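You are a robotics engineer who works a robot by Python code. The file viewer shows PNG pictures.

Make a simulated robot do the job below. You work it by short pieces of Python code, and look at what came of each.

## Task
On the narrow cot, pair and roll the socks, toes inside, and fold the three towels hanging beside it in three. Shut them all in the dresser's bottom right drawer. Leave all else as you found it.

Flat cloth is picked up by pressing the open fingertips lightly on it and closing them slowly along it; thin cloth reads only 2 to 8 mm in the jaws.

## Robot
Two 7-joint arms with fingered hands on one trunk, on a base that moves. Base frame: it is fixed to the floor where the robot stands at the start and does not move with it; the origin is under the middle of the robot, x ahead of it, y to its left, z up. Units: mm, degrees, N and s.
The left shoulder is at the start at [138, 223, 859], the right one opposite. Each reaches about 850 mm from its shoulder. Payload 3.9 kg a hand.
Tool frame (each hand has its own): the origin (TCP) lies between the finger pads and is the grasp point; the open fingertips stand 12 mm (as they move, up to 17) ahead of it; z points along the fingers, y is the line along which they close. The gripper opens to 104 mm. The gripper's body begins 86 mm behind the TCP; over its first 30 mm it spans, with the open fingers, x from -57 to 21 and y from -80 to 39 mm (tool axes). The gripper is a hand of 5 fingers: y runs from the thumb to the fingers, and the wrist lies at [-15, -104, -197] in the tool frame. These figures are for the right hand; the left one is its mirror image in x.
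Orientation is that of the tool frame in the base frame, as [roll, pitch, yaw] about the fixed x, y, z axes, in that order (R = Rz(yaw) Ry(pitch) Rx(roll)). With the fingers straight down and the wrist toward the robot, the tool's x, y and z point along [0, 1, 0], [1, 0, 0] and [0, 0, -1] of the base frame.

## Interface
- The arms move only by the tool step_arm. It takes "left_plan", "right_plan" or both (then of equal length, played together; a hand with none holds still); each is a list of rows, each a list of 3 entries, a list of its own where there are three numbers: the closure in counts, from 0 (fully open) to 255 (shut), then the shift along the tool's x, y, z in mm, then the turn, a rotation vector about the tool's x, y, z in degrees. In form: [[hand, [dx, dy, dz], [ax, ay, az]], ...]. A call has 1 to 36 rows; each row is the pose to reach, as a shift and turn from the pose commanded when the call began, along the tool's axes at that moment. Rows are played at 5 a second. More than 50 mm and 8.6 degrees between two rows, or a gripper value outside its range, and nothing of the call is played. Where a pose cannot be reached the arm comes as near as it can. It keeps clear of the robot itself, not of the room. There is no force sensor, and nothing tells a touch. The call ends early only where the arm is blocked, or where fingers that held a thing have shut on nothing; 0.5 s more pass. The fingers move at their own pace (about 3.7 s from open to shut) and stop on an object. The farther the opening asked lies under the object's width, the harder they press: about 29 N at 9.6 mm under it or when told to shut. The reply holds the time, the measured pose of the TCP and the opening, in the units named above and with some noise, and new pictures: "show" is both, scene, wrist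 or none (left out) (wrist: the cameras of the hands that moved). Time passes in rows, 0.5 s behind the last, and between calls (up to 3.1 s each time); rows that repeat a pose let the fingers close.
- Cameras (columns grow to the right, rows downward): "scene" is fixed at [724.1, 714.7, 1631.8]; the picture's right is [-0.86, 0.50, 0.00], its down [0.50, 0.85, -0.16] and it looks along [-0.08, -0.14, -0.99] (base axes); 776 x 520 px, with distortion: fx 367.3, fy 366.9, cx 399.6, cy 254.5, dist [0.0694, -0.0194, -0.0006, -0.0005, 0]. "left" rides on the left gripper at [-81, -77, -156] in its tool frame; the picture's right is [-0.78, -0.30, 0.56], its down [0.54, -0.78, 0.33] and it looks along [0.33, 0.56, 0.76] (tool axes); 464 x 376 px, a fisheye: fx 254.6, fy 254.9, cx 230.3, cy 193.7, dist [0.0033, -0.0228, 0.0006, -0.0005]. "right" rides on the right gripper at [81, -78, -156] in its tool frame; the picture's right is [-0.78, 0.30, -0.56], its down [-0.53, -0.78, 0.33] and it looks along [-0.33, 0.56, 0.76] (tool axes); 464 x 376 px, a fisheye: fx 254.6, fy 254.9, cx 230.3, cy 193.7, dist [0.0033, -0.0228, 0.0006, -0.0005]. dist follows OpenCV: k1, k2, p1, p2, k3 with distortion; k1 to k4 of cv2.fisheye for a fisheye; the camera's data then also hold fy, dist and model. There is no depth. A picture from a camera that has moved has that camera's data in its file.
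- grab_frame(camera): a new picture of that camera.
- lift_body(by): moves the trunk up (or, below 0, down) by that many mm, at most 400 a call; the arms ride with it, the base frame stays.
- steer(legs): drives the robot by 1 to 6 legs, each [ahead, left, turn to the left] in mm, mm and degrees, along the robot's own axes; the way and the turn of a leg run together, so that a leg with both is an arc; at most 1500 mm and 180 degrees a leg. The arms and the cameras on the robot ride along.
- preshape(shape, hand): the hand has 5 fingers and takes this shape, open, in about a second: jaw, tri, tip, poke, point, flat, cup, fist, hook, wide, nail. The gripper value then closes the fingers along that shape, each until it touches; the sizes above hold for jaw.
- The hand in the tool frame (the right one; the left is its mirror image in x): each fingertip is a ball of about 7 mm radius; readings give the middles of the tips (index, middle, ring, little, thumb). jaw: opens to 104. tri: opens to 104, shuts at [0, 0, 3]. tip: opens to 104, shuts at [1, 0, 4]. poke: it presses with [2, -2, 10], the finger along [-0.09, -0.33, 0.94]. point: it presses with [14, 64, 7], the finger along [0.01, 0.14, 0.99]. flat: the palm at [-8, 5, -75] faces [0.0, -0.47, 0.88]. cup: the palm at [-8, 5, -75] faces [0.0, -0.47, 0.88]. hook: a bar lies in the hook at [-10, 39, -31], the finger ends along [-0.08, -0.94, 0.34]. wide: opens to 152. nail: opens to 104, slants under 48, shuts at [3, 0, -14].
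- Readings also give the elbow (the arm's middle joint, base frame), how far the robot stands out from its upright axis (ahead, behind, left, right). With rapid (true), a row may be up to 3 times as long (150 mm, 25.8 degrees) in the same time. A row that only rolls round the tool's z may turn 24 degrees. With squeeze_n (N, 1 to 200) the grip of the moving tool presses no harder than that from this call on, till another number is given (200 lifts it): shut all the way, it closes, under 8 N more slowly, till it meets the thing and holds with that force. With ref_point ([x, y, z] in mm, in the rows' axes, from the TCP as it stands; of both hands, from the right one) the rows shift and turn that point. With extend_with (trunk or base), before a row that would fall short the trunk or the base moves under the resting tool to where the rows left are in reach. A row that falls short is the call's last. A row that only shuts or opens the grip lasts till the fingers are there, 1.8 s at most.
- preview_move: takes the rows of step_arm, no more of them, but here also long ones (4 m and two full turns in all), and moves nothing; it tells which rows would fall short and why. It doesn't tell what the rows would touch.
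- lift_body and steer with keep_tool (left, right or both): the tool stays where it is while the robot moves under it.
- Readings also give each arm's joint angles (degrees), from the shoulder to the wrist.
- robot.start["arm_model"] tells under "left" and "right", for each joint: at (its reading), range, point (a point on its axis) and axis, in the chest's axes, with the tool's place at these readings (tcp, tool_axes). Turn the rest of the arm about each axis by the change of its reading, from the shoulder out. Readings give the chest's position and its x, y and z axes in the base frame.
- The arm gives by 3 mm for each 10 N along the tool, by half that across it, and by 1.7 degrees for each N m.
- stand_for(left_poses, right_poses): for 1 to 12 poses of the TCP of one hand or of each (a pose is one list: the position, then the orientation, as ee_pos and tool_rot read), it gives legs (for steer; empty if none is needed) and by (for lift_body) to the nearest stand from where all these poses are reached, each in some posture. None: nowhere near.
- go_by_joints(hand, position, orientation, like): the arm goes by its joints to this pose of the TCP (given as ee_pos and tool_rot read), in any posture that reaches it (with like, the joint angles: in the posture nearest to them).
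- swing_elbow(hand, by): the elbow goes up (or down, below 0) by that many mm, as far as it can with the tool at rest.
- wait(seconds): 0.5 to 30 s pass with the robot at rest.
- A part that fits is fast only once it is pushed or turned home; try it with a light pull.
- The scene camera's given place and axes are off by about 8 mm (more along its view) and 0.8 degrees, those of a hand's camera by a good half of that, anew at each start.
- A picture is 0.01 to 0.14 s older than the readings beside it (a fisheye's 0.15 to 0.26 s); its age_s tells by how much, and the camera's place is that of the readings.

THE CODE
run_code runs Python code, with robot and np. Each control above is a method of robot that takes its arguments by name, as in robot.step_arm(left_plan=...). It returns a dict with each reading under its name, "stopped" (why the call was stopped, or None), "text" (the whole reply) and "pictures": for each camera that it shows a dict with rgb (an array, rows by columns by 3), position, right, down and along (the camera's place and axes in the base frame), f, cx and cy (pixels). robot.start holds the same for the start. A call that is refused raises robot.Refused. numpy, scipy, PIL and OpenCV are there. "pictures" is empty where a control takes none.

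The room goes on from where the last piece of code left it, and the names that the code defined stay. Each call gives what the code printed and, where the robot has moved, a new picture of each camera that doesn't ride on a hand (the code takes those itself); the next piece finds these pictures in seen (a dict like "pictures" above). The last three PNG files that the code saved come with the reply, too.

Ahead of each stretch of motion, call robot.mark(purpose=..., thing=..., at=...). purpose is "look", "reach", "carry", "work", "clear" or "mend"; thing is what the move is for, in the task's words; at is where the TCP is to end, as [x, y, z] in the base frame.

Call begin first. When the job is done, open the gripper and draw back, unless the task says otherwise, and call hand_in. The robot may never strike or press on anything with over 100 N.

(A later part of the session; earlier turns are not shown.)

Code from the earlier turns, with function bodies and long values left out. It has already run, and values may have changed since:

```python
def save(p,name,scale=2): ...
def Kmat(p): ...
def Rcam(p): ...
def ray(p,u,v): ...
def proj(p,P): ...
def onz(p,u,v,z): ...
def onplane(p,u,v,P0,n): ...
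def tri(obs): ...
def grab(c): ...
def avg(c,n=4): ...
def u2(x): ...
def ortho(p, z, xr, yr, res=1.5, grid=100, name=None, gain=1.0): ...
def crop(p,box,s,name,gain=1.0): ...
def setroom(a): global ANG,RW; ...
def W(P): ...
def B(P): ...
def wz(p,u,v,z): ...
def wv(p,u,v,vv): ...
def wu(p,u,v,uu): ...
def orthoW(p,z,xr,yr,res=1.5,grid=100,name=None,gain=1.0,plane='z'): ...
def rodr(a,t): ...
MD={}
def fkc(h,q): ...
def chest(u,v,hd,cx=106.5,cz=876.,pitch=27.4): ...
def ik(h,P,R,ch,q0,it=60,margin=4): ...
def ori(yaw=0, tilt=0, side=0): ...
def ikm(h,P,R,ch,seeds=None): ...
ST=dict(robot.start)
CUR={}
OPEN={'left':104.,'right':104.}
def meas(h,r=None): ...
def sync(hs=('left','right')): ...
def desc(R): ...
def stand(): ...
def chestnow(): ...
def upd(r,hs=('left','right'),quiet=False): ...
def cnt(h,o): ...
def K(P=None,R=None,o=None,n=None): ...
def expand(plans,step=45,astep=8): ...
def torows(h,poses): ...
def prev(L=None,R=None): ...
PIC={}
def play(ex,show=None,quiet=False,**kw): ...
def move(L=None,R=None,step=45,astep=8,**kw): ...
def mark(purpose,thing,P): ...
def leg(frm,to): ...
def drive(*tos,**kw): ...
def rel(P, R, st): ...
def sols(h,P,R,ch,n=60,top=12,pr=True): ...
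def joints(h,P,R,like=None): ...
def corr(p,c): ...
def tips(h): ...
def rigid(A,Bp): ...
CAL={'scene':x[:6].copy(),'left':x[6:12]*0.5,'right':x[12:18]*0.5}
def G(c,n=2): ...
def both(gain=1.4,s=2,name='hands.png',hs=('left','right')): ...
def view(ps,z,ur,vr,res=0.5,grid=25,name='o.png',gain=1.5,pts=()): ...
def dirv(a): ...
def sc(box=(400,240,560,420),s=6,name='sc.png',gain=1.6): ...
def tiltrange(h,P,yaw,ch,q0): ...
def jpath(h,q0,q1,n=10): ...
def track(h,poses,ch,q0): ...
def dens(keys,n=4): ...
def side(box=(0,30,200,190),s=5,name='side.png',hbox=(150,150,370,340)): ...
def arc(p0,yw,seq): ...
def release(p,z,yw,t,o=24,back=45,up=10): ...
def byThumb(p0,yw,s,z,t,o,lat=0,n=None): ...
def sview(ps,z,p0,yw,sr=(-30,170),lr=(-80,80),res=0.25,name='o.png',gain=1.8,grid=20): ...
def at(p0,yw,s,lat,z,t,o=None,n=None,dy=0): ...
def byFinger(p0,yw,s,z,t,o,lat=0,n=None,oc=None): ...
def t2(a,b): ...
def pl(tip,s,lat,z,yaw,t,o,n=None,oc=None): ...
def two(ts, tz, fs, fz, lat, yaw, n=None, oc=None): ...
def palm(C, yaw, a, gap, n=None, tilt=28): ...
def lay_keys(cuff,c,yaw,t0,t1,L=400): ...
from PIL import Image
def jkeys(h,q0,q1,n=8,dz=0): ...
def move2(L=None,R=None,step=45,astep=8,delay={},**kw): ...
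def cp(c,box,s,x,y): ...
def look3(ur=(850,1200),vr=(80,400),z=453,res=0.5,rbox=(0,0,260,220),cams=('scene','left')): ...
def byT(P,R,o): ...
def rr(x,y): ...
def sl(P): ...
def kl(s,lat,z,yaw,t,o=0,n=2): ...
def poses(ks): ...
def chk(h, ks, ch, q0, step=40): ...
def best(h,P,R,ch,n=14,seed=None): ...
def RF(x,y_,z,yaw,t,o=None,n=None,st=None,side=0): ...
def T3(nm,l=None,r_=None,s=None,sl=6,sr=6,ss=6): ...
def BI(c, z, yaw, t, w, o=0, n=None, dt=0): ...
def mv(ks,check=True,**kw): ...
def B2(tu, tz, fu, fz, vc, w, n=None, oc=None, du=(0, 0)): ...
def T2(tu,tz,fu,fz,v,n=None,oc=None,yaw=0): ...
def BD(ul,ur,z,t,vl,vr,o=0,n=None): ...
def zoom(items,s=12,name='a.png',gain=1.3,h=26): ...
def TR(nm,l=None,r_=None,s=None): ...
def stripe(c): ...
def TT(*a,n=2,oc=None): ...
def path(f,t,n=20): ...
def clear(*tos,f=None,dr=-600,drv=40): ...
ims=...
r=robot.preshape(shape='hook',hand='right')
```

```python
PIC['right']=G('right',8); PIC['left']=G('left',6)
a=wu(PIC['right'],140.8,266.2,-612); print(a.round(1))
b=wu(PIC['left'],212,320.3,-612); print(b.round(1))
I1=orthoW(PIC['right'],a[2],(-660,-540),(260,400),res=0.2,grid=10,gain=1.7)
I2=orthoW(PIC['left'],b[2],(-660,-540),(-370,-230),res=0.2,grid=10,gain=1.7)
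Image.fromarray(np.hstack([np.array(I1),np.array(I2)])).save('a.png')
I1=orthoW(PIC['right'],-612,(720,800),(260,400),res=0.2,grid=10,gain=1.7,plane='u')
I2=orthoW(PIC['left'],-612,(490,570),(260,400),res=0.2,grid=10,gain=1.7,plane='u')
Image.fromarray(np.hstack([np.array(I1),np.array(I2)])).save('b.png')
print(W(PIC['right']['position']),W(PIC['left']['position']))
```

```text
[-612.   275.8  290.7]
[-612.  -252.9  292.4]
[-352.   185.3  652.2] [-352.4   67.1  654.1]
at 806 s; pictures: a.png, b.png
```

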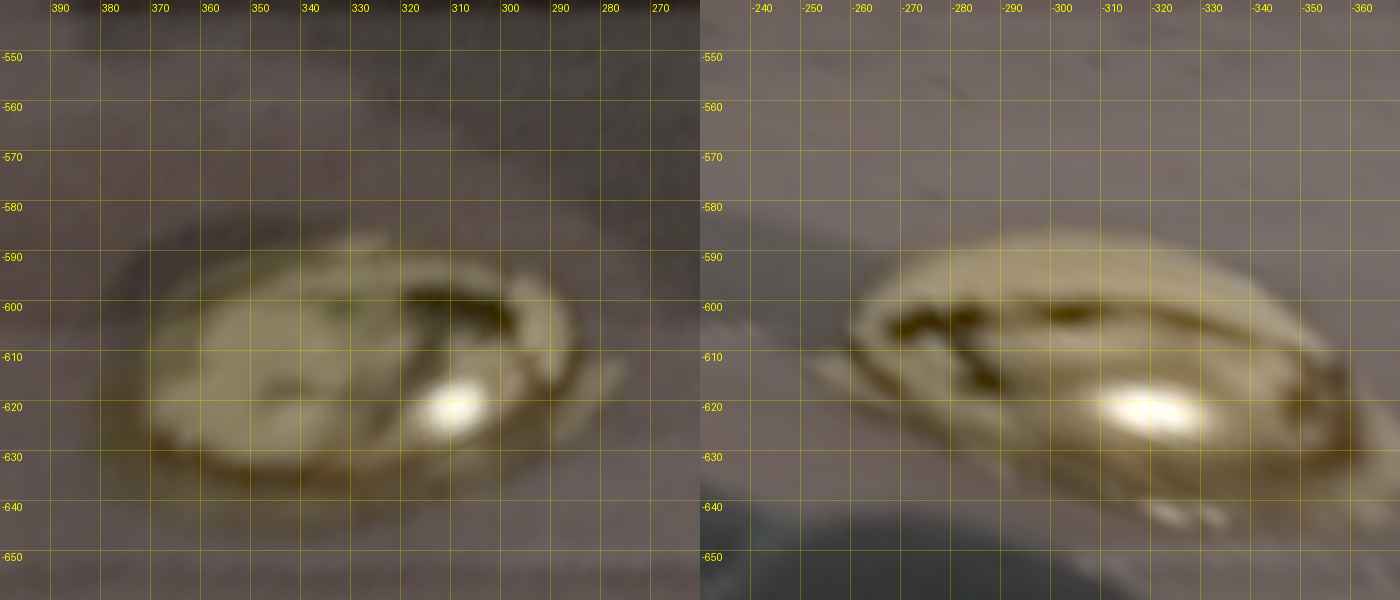

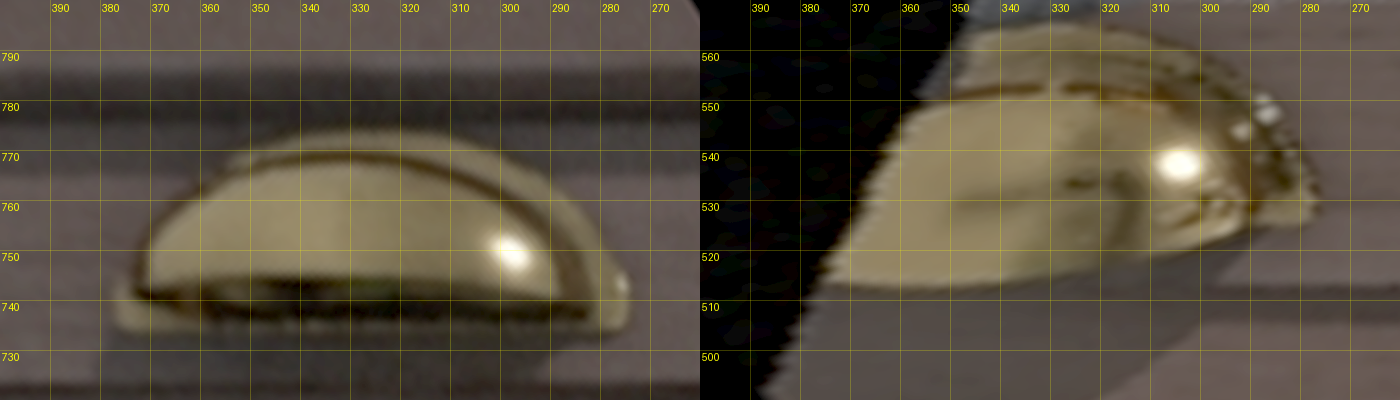

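```python
OLD={c:PIC[c] for c in ('left','right')}
Rh=ori(0,-105); tipm=np.array([-10.1,38.9,-8.2])
def HK(u,v,z,n=None,R=None): 
    R=Rh if R is None else R
    return K(np.array([u,v,z])-R@tipm,R,104,n)
ksR=[K((-500,310,430),ori(90,0,62),104),HK(-535,327,282,R=ori(0,-98)),HK(-562,327,272)]
later=[HK(-607,327,275),HK(-607,327,298),HK(-450,327,298),HK(-305,327,298),HK(-308,327,272),HK(-270,327,272)]
r=prev(R=ksR+later)
print(chk('right',[K(*CUR['right'])]+ksR+later,chestnow(),ST['right_joint angles'])[:3])
```

```text
right hand would fall short: row 9 (row 9: the arm would meet the robot's body; short by 9.0 mm and 0.0 degrees; no clear posture reaches the last pose from here; it does with the base 0.0 mm ahead and 100.0 to the left; it does with the tool turned by [6.0, -14.0, 0.0] degrees about the base axes; with extend_with the robot looks for a place from which the rows are in reach)
right fingertips at the last pose, as now bent (base frame): [[-373.0, 220.0, 274.0], [-373.0, 200.0, 272.0], [-359.0, 187.0, 275.0], [-337.0, 175.0, 282.0], [-367.0, 268.0, 253.0]]
(0, 2, 574)
at 806 s; pictures: scene
```

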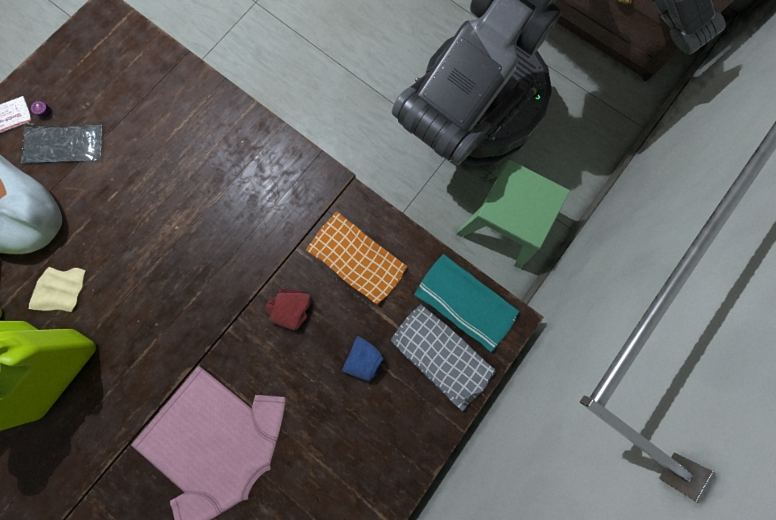

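```python
mark('reach','bottom right drawer',HK(-607,327,298)['P'])
r=move(R=ksR,step=40)
for c in ('left','right','scene'): PIC[c]=G(c,6)
both(gain=1.7); crop(PIC['scene'],(570,0,690,70),10,'s.png',2.0); print(r['right_fingertips'])
```

```text
t=810.0 stand=[ -20.8  122.  -181.5] chestz=874.5
 right: P=[-514.4  320.   388.7] err=[ 45.4 -17.1  77. ] yaw26 z[-0.96, -0.13, -0.25] open=39.9 elbow=[-31. 285. 557.] q=[2, -9, -10, 104, -60, -39, 172]
!! time_s: 810.0
left_ee_pos: [-452.6, -195.0, 545.4]
left_tool_rot: [155.0, 0.1, -69.5]
left_opening: 54.6
left_shape: jaw
left_fingertips: [[-5.8, 34.5, 4.9], [10.6, 34.9, 4.0], [27.5, 34.6, -0.1], [42.8, 37.1, -12.1], [1.1, -36.7, 2.4]]
left_joint angles: [56.5, 48.3, -77.4, 142.4, -23.3, -89.6, 81.0]
left_elbow: [-141.0, -414.0, 656.0]
right_ee_pos: [-597.0, 103.2, 388.7]
right_tool_rot: [-113.5, -51.2, 138.3]
right_opening: 39.9
right_shape: hook
right_fingertips: [[8.0, 33.0, -15.6], [-9.9, 35.8, -10.7], [-28.1, 30.9, -15.5], [-46.6, 20.6, -29.9], [50.0, 48.7, -42.3]]
right_joint angles: [1.9, -9.2, -9.8, 104.4, -60.3, -38.7, 172.2]
right_elbow: [-135.9, 252.0, 557.0]
right hand out of reach, approached as far as the arm can: row 17 (row 17: the arm would meet the robot's body; short by 4.0 mm and 3.0 degrees)
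right joints allow a turn about the tool's z of: [120.0, 0.0]
trunk travel left (down, up): [-21.0, 370.0]
robot x, y, heading: [-65.1, 105.2, -159.4]
stands out: [520.0, 460.0, 520.0, 280.0]
chest position: [-159.3, 63.7, 874.5]
chest axes: [[-0.8302, -0.3111, -0.4627], [0.3514, -0.9362, -0.001], [-0.4328, -0.1634, 0.8865]]
[[8.0, 33.0, -15.6], [-9.9, 35.8, -10.7], [-28.1, 30.9, -15.5], [-46.6, 20.6, -29.9], [50.0, 48.7, -42.3]]
at 810 s; pictures: scene, hands.png, s.png
```

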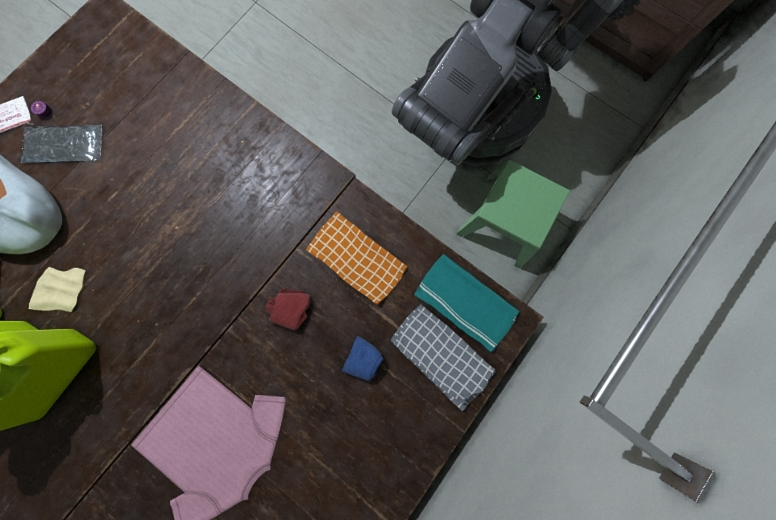

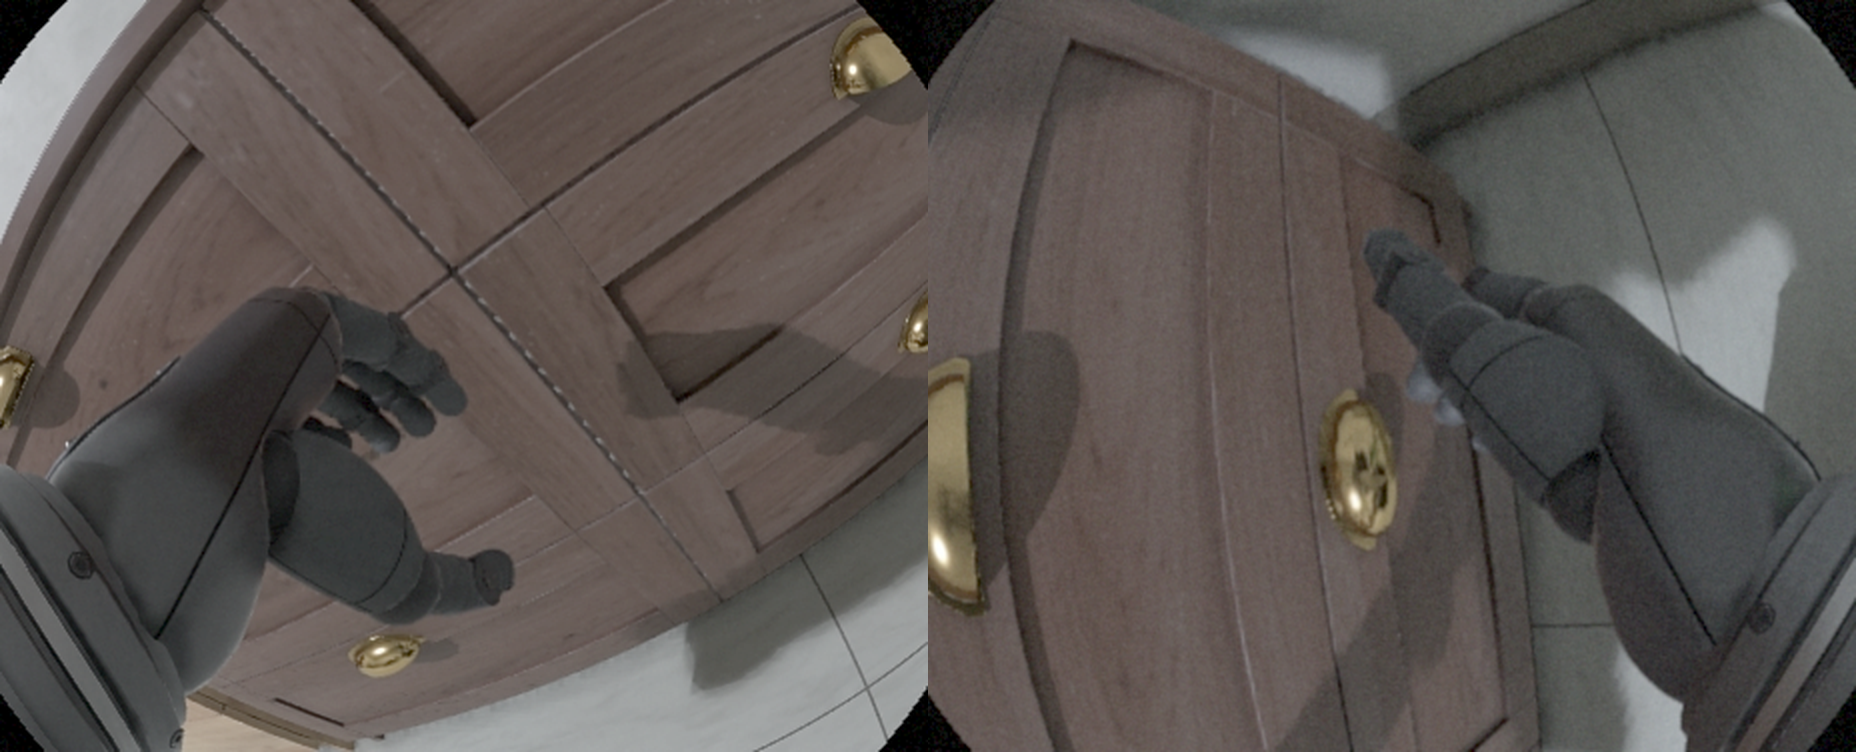

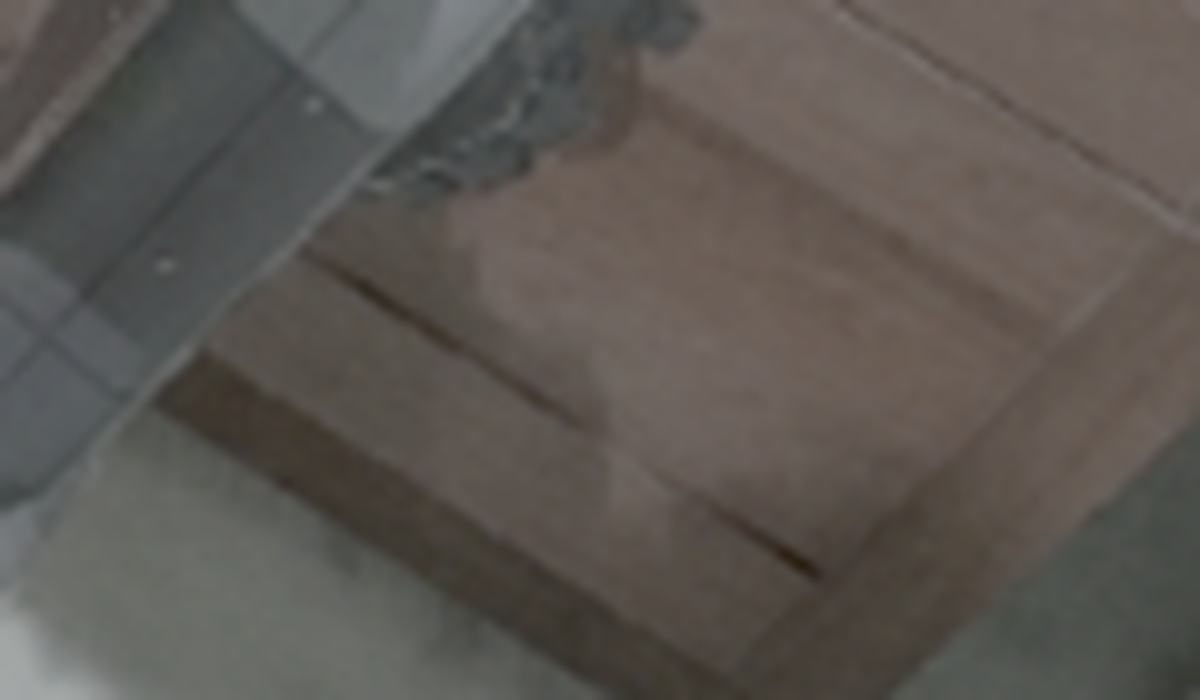

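```python
ch=chestnow(); q0=np.array(ST['right_joint angles'])
kt=HK(-548,327,274)
def fkw(h,q,ch):
    p,Rq,pts,axs=fkc(h,q); return ch[0]+ch[1]@p, ch[1]@Rq, pts@ch[1].T+ch[0]
handpts=np.array([[8,35,-7],[-10,39,-1],[-47,24,-22],[57,49,-40],[-10,74,-35],[-59,40,-60],[81,-78,-156],[100,-90,-156]])
for seed in ([20,10,-30,90,110,40,120],[45,28,-75,75,125,48,115],[10,10,-10,80,70,35,150],[20,10,-30,90,-80,-40,-50],[45,28,-75,75,-55,-48,-65]):
    q,e_,pts=ik('right',kt['P'],kt['R'],ch,seed,it=100)
    print('sol',q.round(),round(e_,1),'elbow',pts[3].round())
    for s in np.linspace(0,1,9):
        P,R_,pp=fkw('right',q0+(q-q0)*s,ch); hp=handpts@R_.T+P
        print('   ',P.round(),'min u',hp[:,0].min().round(),'min z',hp[:,2].min().round(),'max v',hp[:,1].max().round())
    print('  pull',chk('right',[kt]+later[:-1],ch,q)[:3],chk('right',[kt]+later[:-1],ch,q)[3][-1].round())
```

```text
sol [ 20.  21. -39.  75.  91.  32. 119.] 0.0 elbow [-125.  451.  547.]
    [-514.  321.  390.] min u -508.0 min z 336.0 max v 398.0
    [-528.  254.  373.] min u -529.0 min z 315.0 max v 338.0
    [-532.  201.  371.] min u -539.0 min z 304.0 max v 313.0
    [-532.  170.  377.] min u -544.0 min z 302.0 max v 314.0
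    [-533.  162.  384.] min u -548.0 min z 303.0 max v 324.0
    [-537.  178.  383.] min u -549.0 min z 301.0 max v 343.0
    [-544.  215.  372.] min u -555.0 min z 290.0 max v 369.0
    [-549.  269.  348.] min u -560.0 min z 266.0 max v 402.0
    [-546.  337.  314.] min u -555.0 min z 233.0 max v 437.0
  pull (0, 37, 494) [ -6.  28. -47.  83.  71.  53. 135.]
sol [ 39.  32. -76.  75. 113.  53. 126.] 0.1 elbow [-209.  503.  575.]
    [-514.  321.  390.] min u -508.0 min z 336.0 max v 398.0
    [-544.  211.  398.] min u -549.0 min z 334.0 max v 296.0
    [-544.  126.  422.] min u -563.0 min z 348.0 max v 272.0
    [-531.   79.  446.] min u -563.0 min z 365.0 max v 259.0
    [-522.   70.  456.] min u -556.0 min z 374.0 max v 262.0
    [-524.   94.  446.] min u -554.0 min z 364.0 max v 282.0
    [-537.  146.  412.] min u -553.0 min z 332.0 max v 320.0
    [-548.  228.  363.] min u -558.0 min z 283.0 max v 374.0
    [-546.  337.  314.] min u -555.0 min z 233.0 max v 437.0
  pull (0, 38, 541) [ 16.  37. -84.  83.  96.  76. 133.]
sol [ 13.   8. -17.  75.  62.  16. 128.] 0.3 elbow [-88. 384. 537.]
    [-514.  321.  390.] min u -508.0 min z 336.0 max v 398.0
    [-520.  281.  364.] min u -518.0 min z 309.0 max v 364.0
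    [-524.  248.  349.] min u -525.0 min z 287.0 max v 333.0
    [-527.  228.  343.] min u -530.0 min z 273.0 max v 342.0
    [-531.  221.  341.] min u -536.0 min z 266.0 max v 354.0
    [-537.  230.  341.] min u -542.0 min z 262.0 max v 370.0
    [-542.  254.  338.] min u -549.0 min z 257.0 max v 391.0
    [-546.  290.  329.] min u -554.0 min z 248.0 max v 413.0
    [-546.  337.  314.] min u -555.0 min z 233.0 max v 437.0
  pull (0, 24, 442) [-14.  19. -29.  83.  52.  42. 143.]
sol [ 20.  21. -38.  75. -90. -31. -61.] 0.0 elbow [-122.  448.  547.]
    [-514.  321.  390.] min u -508.0 min z 336.0 max v 398.0
    [-521.  292.  368.] min u -531.0 min z 337.0 max v 373.0
    [-518.  279.  341.] min u -554.0 min z 337.0 max v 357.0
    [-514.  284.  317.] min u -556.0 min z 335.0 max v 347.0
    [-512.  301.  303.] min u -564.0 min z 318.0 max v 328.0
    [-518.  323.  301.] min u -559.0 min z 275.0 max v 313.0
    [-528.  338.  307.] min u -553.0 min z 242.0 max v 321.0
    [-539.  342.  314.] min u -555.0 min z 236.0 max v 398.0
    [-546.  337.  314.] min u -555.0 min z 233.0 max v 437.0
  pull (0, 41, 492) [  -6.   28.  -45.   83. -110.  -53.  -44.]
sol [ 39.  32. -76.  75. -67. -53. -55.] 0.1 elbow [-209.  503.  575.]
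    [-514.  321.  390.] min u -508.0 min z 336.0 max v 398.0
    [-533.  262.  379.] min u -545.0 min z 345.0 max v 343.0
    [-535.  223.  359.] min u -570.0 min z 350.0 max v 305.0
    [-529.  210.  335.] min u -573.0 min z 351.0 max v 281.0
    [-524.  221.  316.] min u -574.0 min z 333.0 max v 252.0
    [-525.  247.  307.] min u -562.0 min z 289.0 max v 241.0
    [-532.  279.  307.] min u -554.0 min z 246.0 max v 274.0
    [-540.  309.  312.] min u -554.0 min z 235.0 max v 372.0
    [-546.  337.  314.] min u -555.0 min z 233.0 max v 437.0
  pull (0, 38, 541) [ 16.  37. -84.  83. -84. -76. -47.]
at 810 s; pictures: none, as the robot has not moved
```

```python
q,e_,pts=ik('right',kt['P'],kt['R'],ch,[18,17,-32,75,84,27,120],it=100); print(q.round(),e_)
mark('reach','bottom right drawer',HK(-607,327,298)['P'])
r=joints('right',kt['P'],kt['R'],like=q)
for c in ('left','right','scene'): PIC[c]=G(c,6)
both(gain=1.7); crop(PIC['scene'],(570,0,690,70),10,'s.png',2.0); print(r['right_fingertips'])
```

```text
[ 17.  18. -32.  75.  84.  27. 119.] 0.08249212639262446
t=814.4 stand=[ -20.8  122.  -181.5] chestz=874.1
 right: P=[-546.   337.1  313.4] err=[-0.2 -0.  -0.3] yaw0 z[-0.97, 0.0, 0.26] open=39.9 elbow=[-105.  427.  542.] q=[16, 17, -30, 76, 83, 25, 120]
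[[8.0, 33.0, -15.6], [-9.9, 35.8, -10.7], [-28.1, 30.9, -15.5], [-46.6, 20.6, -29.9], [50.0, 48.7, -42.3]]
at 814 s; pictures: scene, hands.png, s.png
```

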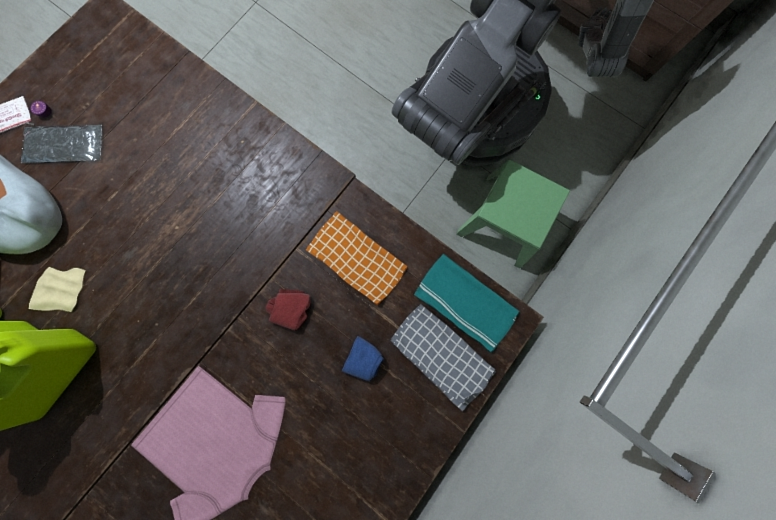

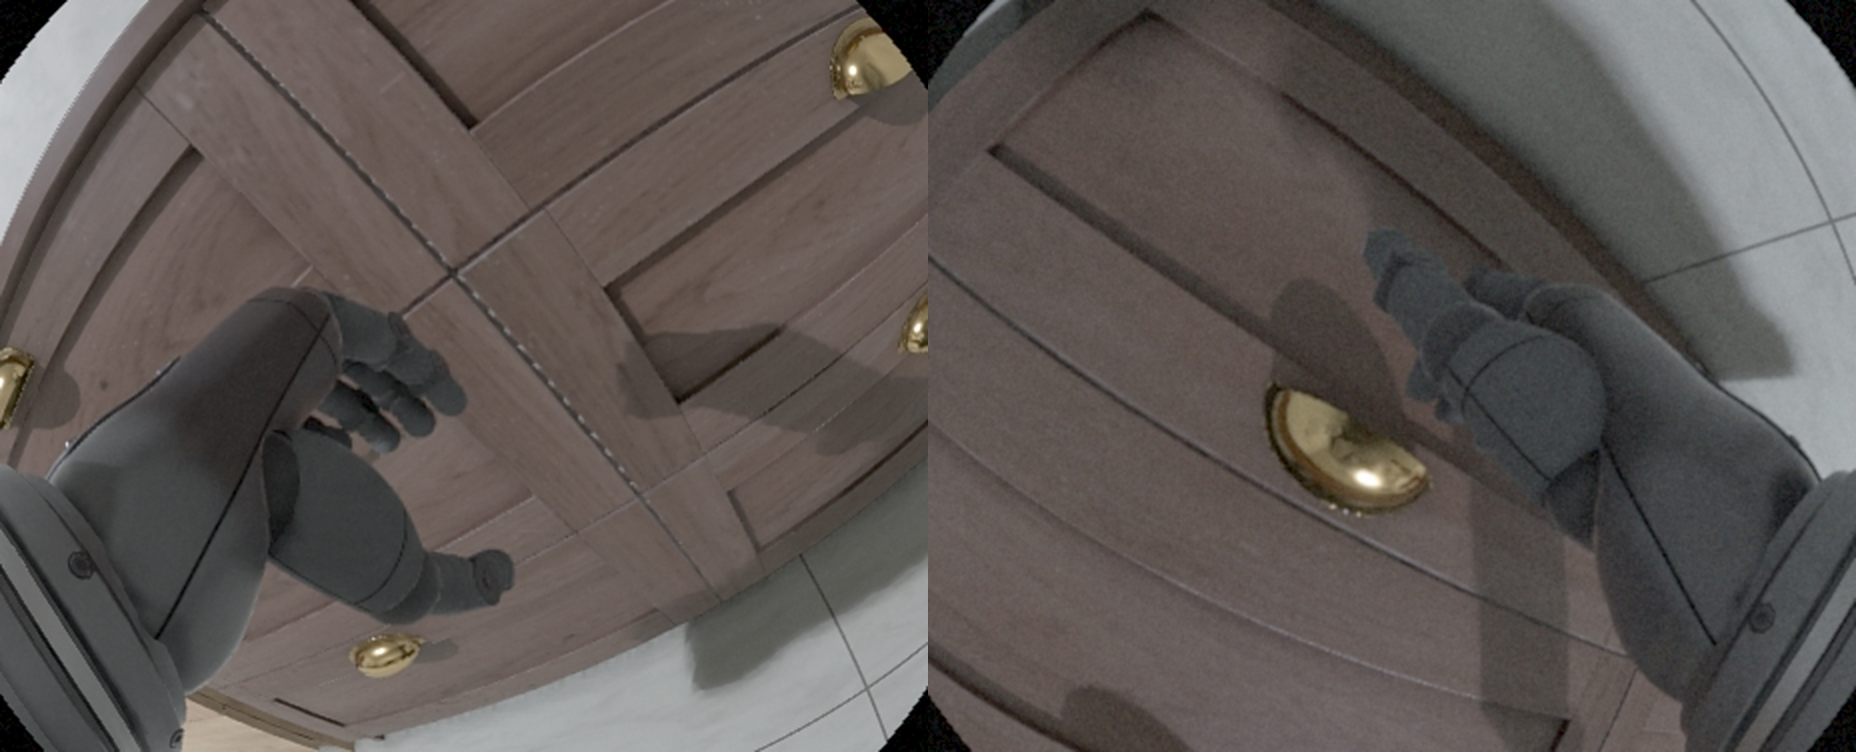

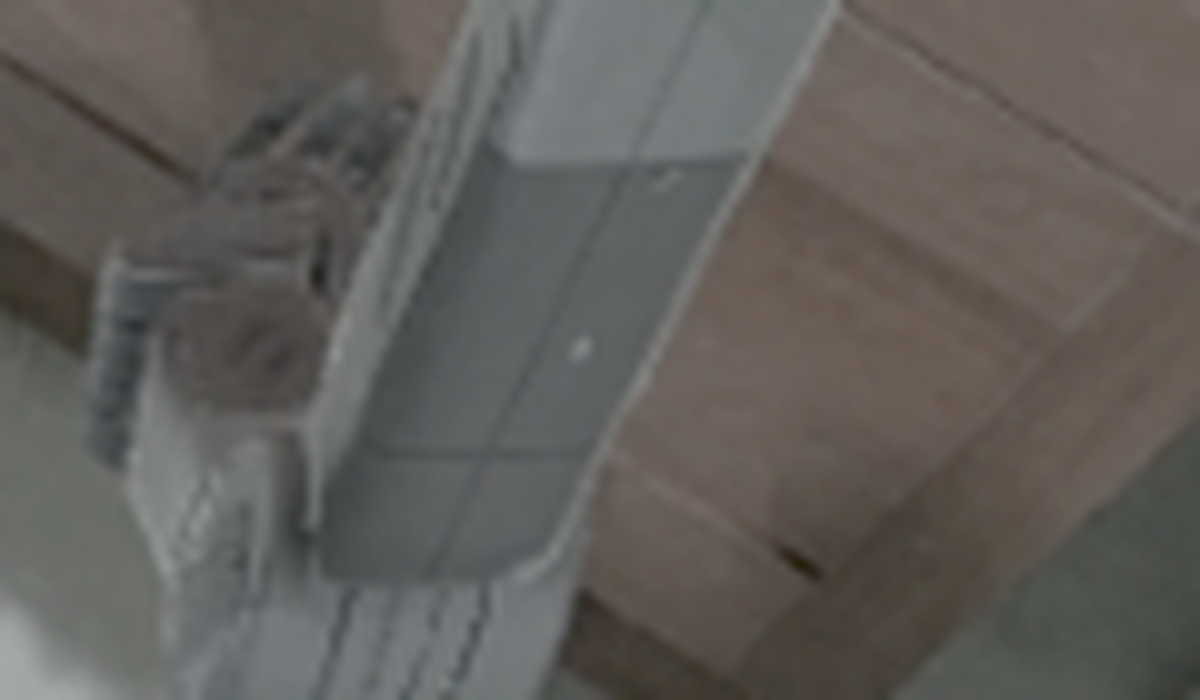

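```python
ims=[]
for u in (-608,-616):
    ims.append(np.hstack([np.array(orthoW(p,u,(255,365),(255,405),res=0.25,grid=10,gain=1.9,plane='u')) for p in (OLD['right'],PIC['right'],OLD['left'])]))
Image.fromarray(np.vstack(ims)).save('a.png')
print(W(PIC['right']['position']))
print([wz(PIC['right'],(1833-928)/2,221/2,0).round(1), wz(OLD['right'],23.2,344.2,0).round(1), wz(OLD['left'],433,343.5,0).round(1)])
```

```text
[-376.1  417.9  347.3]
[array([-434.7,  127.3,    0. ]), array([-433.8,  124.2,    0. ]), array([-438.8,  128.6,    0. ])]
at 814 s; pictures: a.png
```

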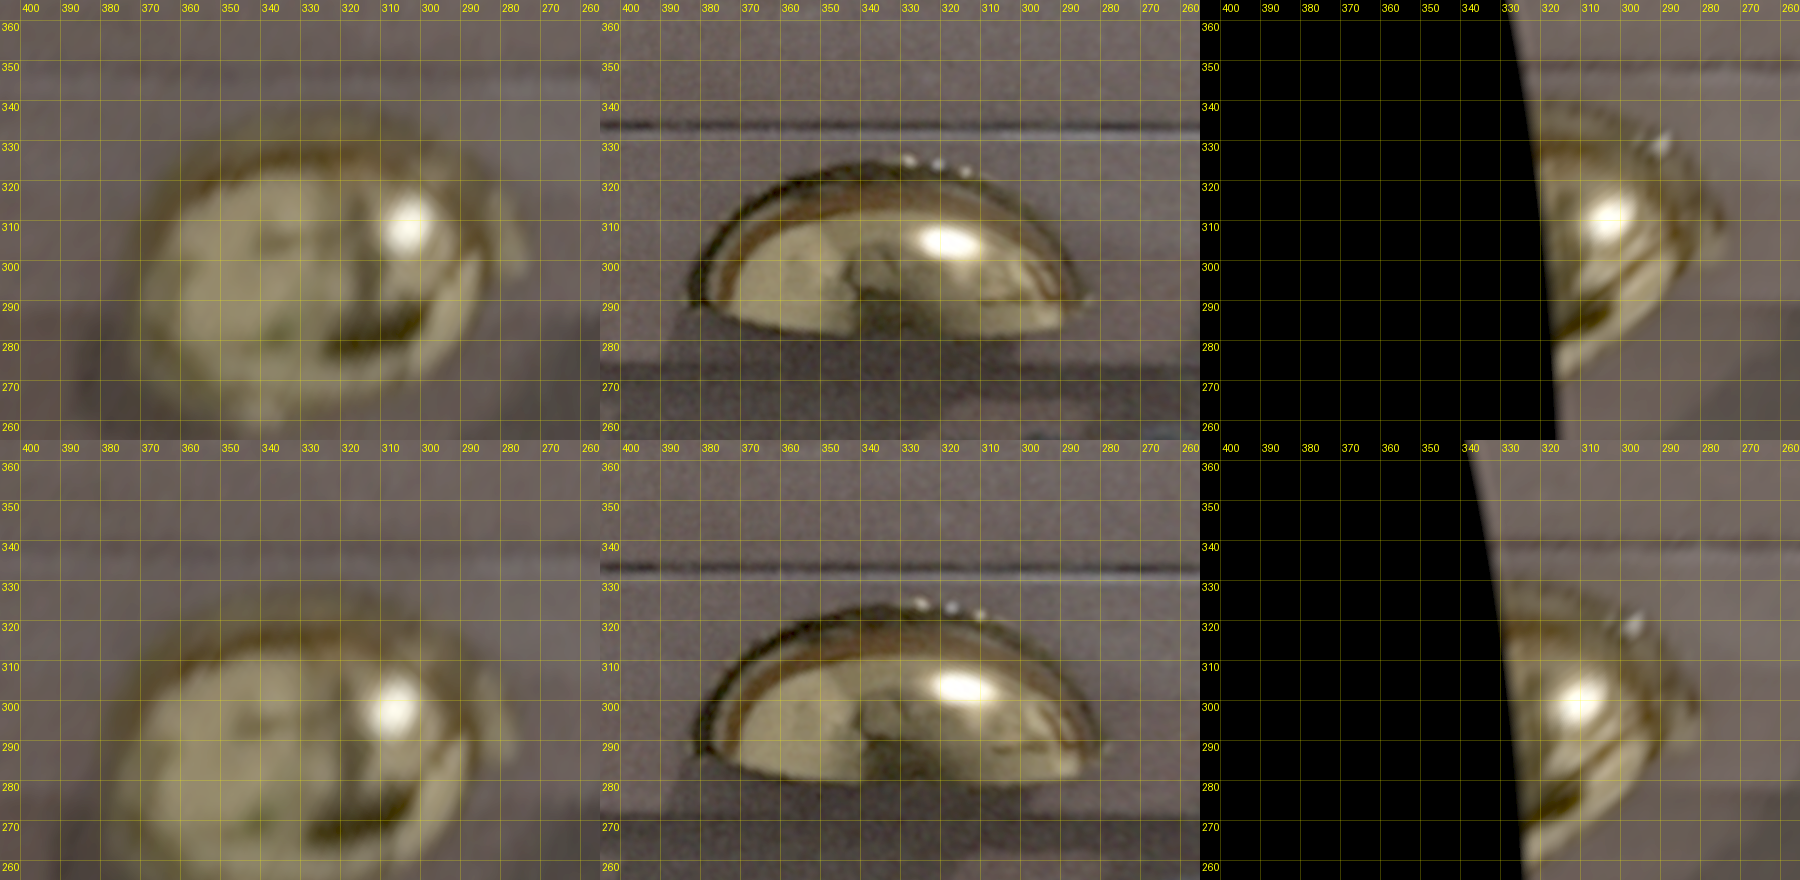

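```python
tipm=np.array([-9.9,35.8,-10.7])
ksR=[HK(-590,330,272),HK(-606,330,272,n=2),HK(-611,330,276,n=2),HK(-611,330,293,n=4)]
r=prev(R=ksR+[HK(-450,330,293),HK(-305,330,293),HK(-308,330,270),HK(-285,330,270)])
r=move(R=ksR,step=25)
print(r['right_fingertips']); both(gain=1.9,hs=('right',))
```

```text
every row is in reach
right fingertips at the last pose, as now bent (base frame): [[-389.0, 217.0, 271.0], [-388.0, 199.0, 270.0], [-376.0, 184.0, 274.0], [-353.0, 173.0, 279.0], [-385.0, 263.0, 249.0]]
t=816.8 stand=[ -20.8  122.  -181.5] chestz=874.0
 right: P=[-612.   339.3  330.1] err=[ 0.  -0.6 -0.2] yaw0 z[-0.97, -0.0, 0.26] open=39.9 elbow=[-145.  406.  534.] q=[23, 12, -24, 72, 90, 18, 109]
[[8.0, 33.0, -15.6], [-9.9, 35.8, -10.7], [-28.1, 30.9, -15.5], [-46.4, 21.2, -31.0], [50.0, 48.7, -42.3]]
at 817 s; pictures: scene, hands.png
```

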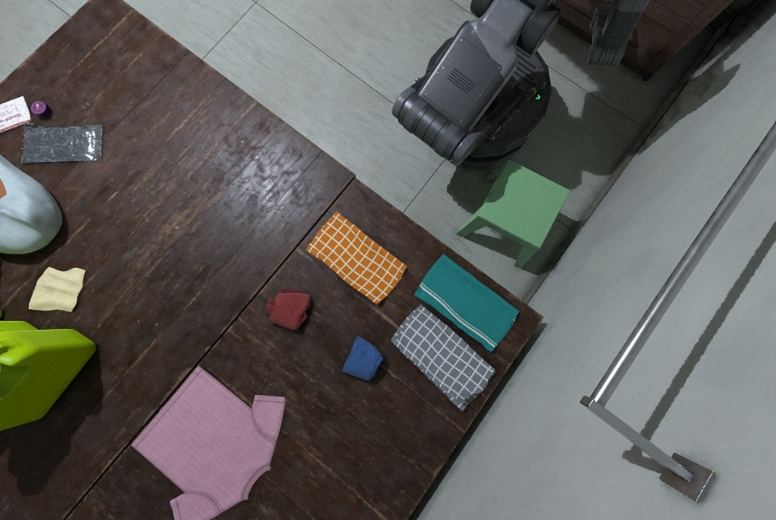

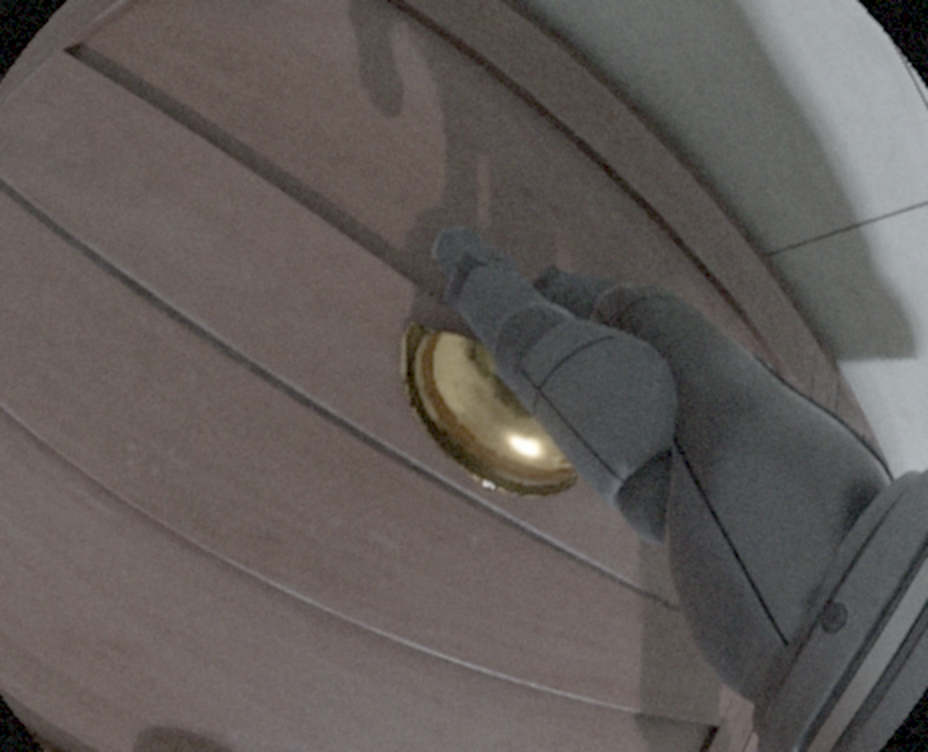

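```python
mark('work','bottom right drawer',HK(-315,330,295)['P'])
r=move(R=[HK(-610,330,295.5,n=1),HK(-595,330,295.5,n=2),HK(-540,330,295.5,n=4)],step=20)
print(r['right_fingertips']); both(gain=1.9)
```

```text
t=818.8 stand=[ -20.7  122.  -181.5] chestz=874.3
 right: P=[-541.6  340.1  333.1] err=[-0.5  0.2  0.3] yaw0 z[-0.97, -0.0, 0.26] open=39.5 elbow=[-87. 426. 546.] q=[13, 16, -26, 82, 86, 22, 113]
[[7.9, 32.5, -16.7], [-9.9, 35.8, -10.7], [-28.5, 30.9, -15.7], [-47.4, 20.6, -30.9], [50.0, 48.7, -42.3]]
at 819 s; pictures: scene, hands.png
```

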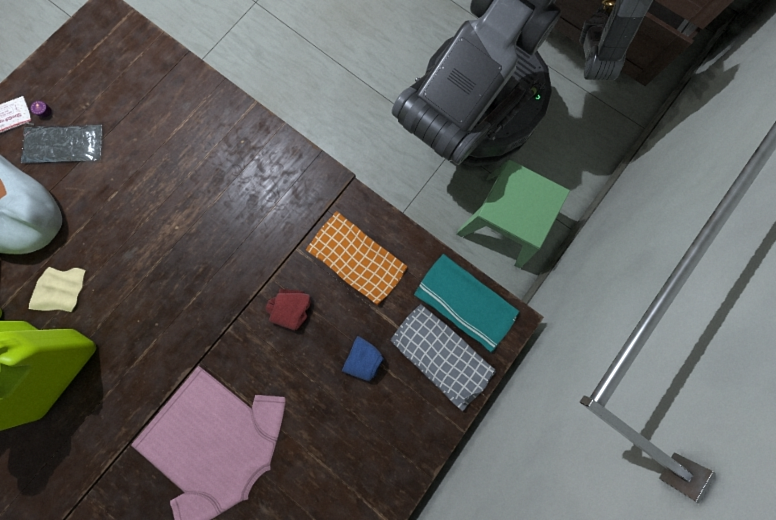

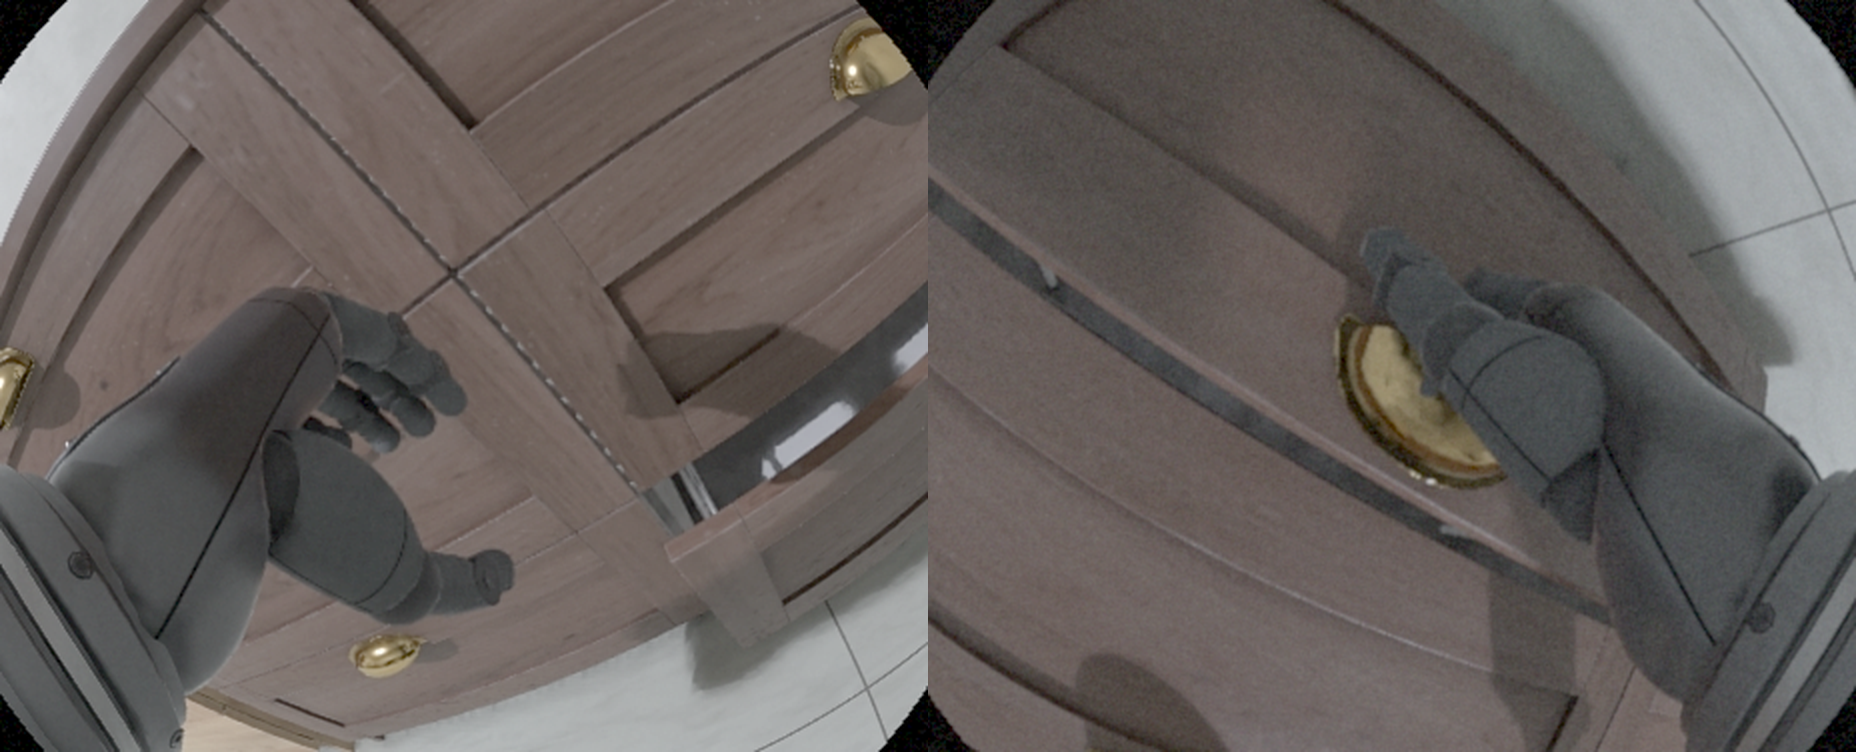

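```python
r=move(R=[HK(-400,330,295.5),HK(-370,330,295.5,n=2)],step=22)
print(r['right_fingertips'])
for c in ('left','right','scene'): PIC[c]=G(c,4)
both(gain=1.9); crop(PIC['scene'],(520,0,740,130),6,'s.png',2.0)
```

```text
t=821.1 stand=[ -20.7  122.  -181.5] chestz=874.8
 right: P=[-372.3  340.1  333.2] err=[-1.2  0.2  0.4] yaw0 z[-0.97, -0.0, 0.26] open=39.5 elbow=[  5. 468. 597.] q=[-6, 25, -35, 90, 72, 40, 129]
[[8.6, 33.0, -17.2], [-9.9, 35.8, -10.7], [-27.9, 30.7, -15.9], [-47.4, 20.6, -30.9], [50.0, 48.7, -42.3]]
at 821 s; pictures: scene, hands.png, s.png
```

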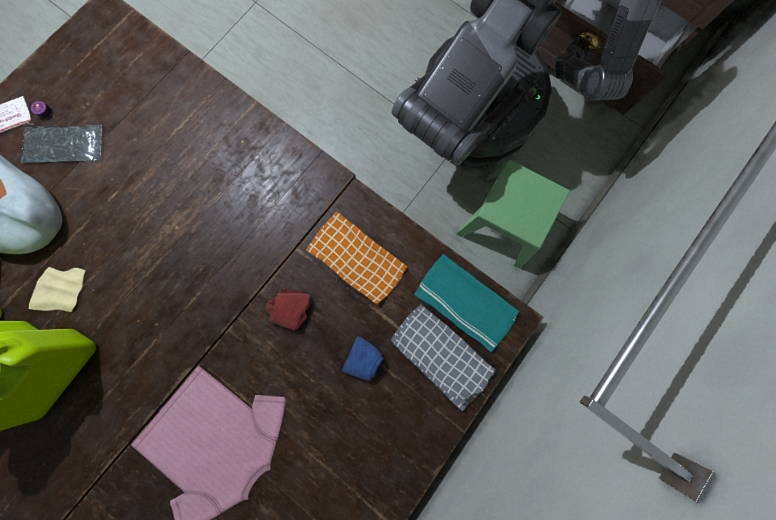

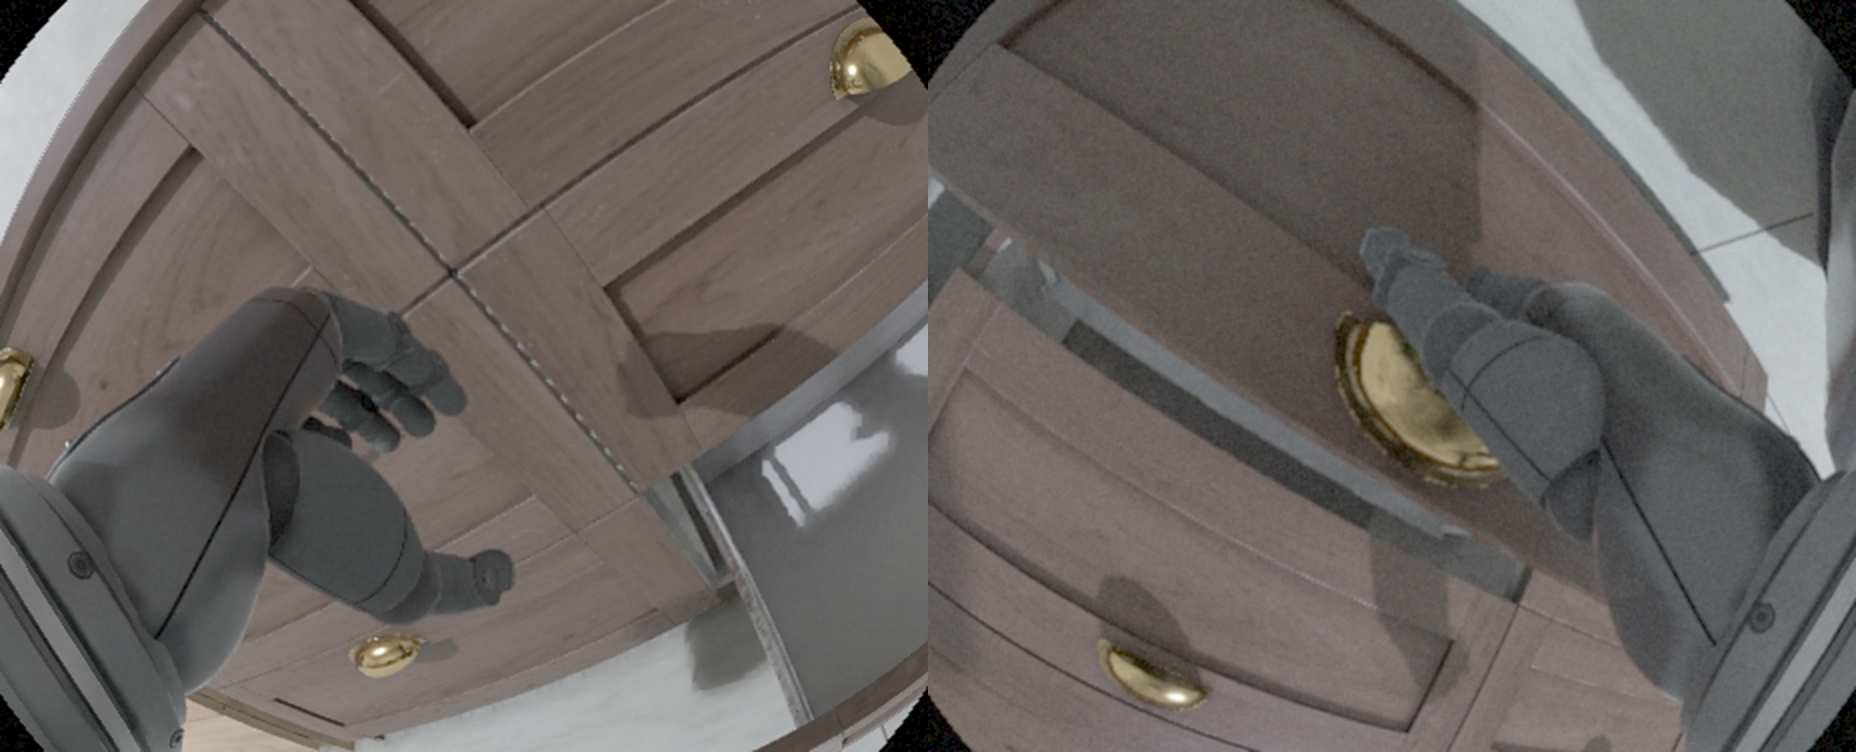

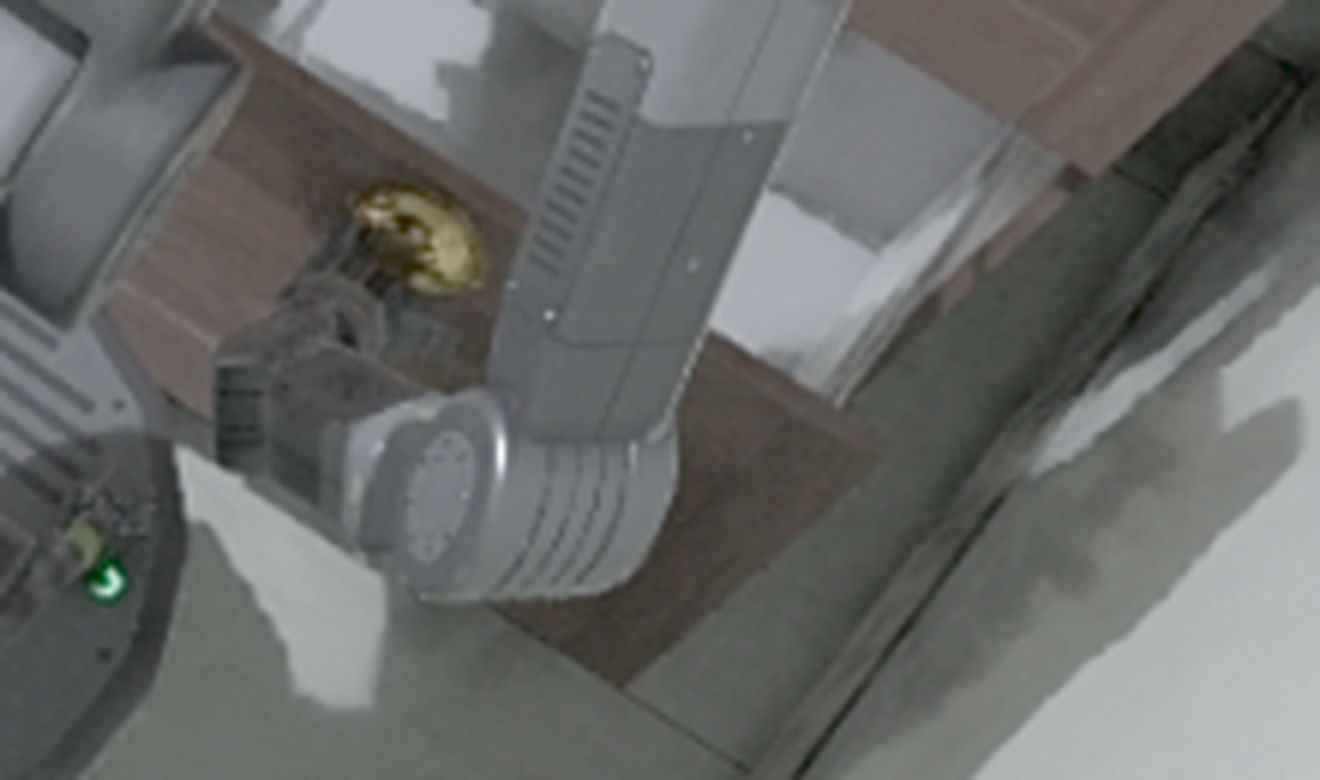

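```python
for z in (100,120,140): print(z,'back-left floor',wz(PIC['left'],350,239,z).round(),'back floor',wz(PIC['left'],440,175,z).round(),'| scene back right',wz(PIC['scene'],520+880/6,250/6,z).round())
for z in (270,290,310): print(z,'left wall top',wz(PIC['left'],345,235,z).round(),wz(PIC['left'],402,360,z).round(),'| scene right wall',wz(PIC['scene'],520+830/6,398/6,z).round(),wz(PIC['scene'],520+1020/6,135/6,z).round())
print('front top',wz(PIC['left'],402,361,332).round(),wz(PIC['left'],408,372,332).round(), wz(PIC['scene'],520+885/6,447/6,332).round(), wz(PIC['scene'],520+800/6,388/6,332).round())
crop(PIC['left'],(300,120,464,376),5,'a.png',1.9); crop(PIC['right'],(0,80,120,200),9,'b.png',1.9); crop(PIC['right'],(220,230,340,330),9,'c.png',1.9)
```

```text
100 back-left floor [-782.   59.  100.] back floor [-776.  375.  100.] | scene back right [-771.  601.  100.]
120 back-left floor [-766.   59.  120.] back floor [-761.  364.  120.] | scene back right [-749.  598.  120.]
140 back-left floor [-751.   60.  140.] back floor [-746.  353.  140.] | scene back right [-727.  595.  140.]
270 left wall top [-665.   57.  270.] [-406.   55.  270.] | scene right wall [-472.  609.  270.] [-706.  605.  270.]
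290 left wall top [-648.   57.  290.] [-404.   56.  290.] | scene right wall [-451.  606.  290.] [-681.  602.  290.]
310 left wall top [-632.   58.  310.] [-401.   56.  310.] | scene right wall [-430.  603.  310.] [-657.  599.  310.]
front top [-396.   57.  332.] [-379.   59.  332.] [-399.  644.  332.] [-402.  581.  332.]
at 821 s; pictures: a.png, b.png, c.png
```

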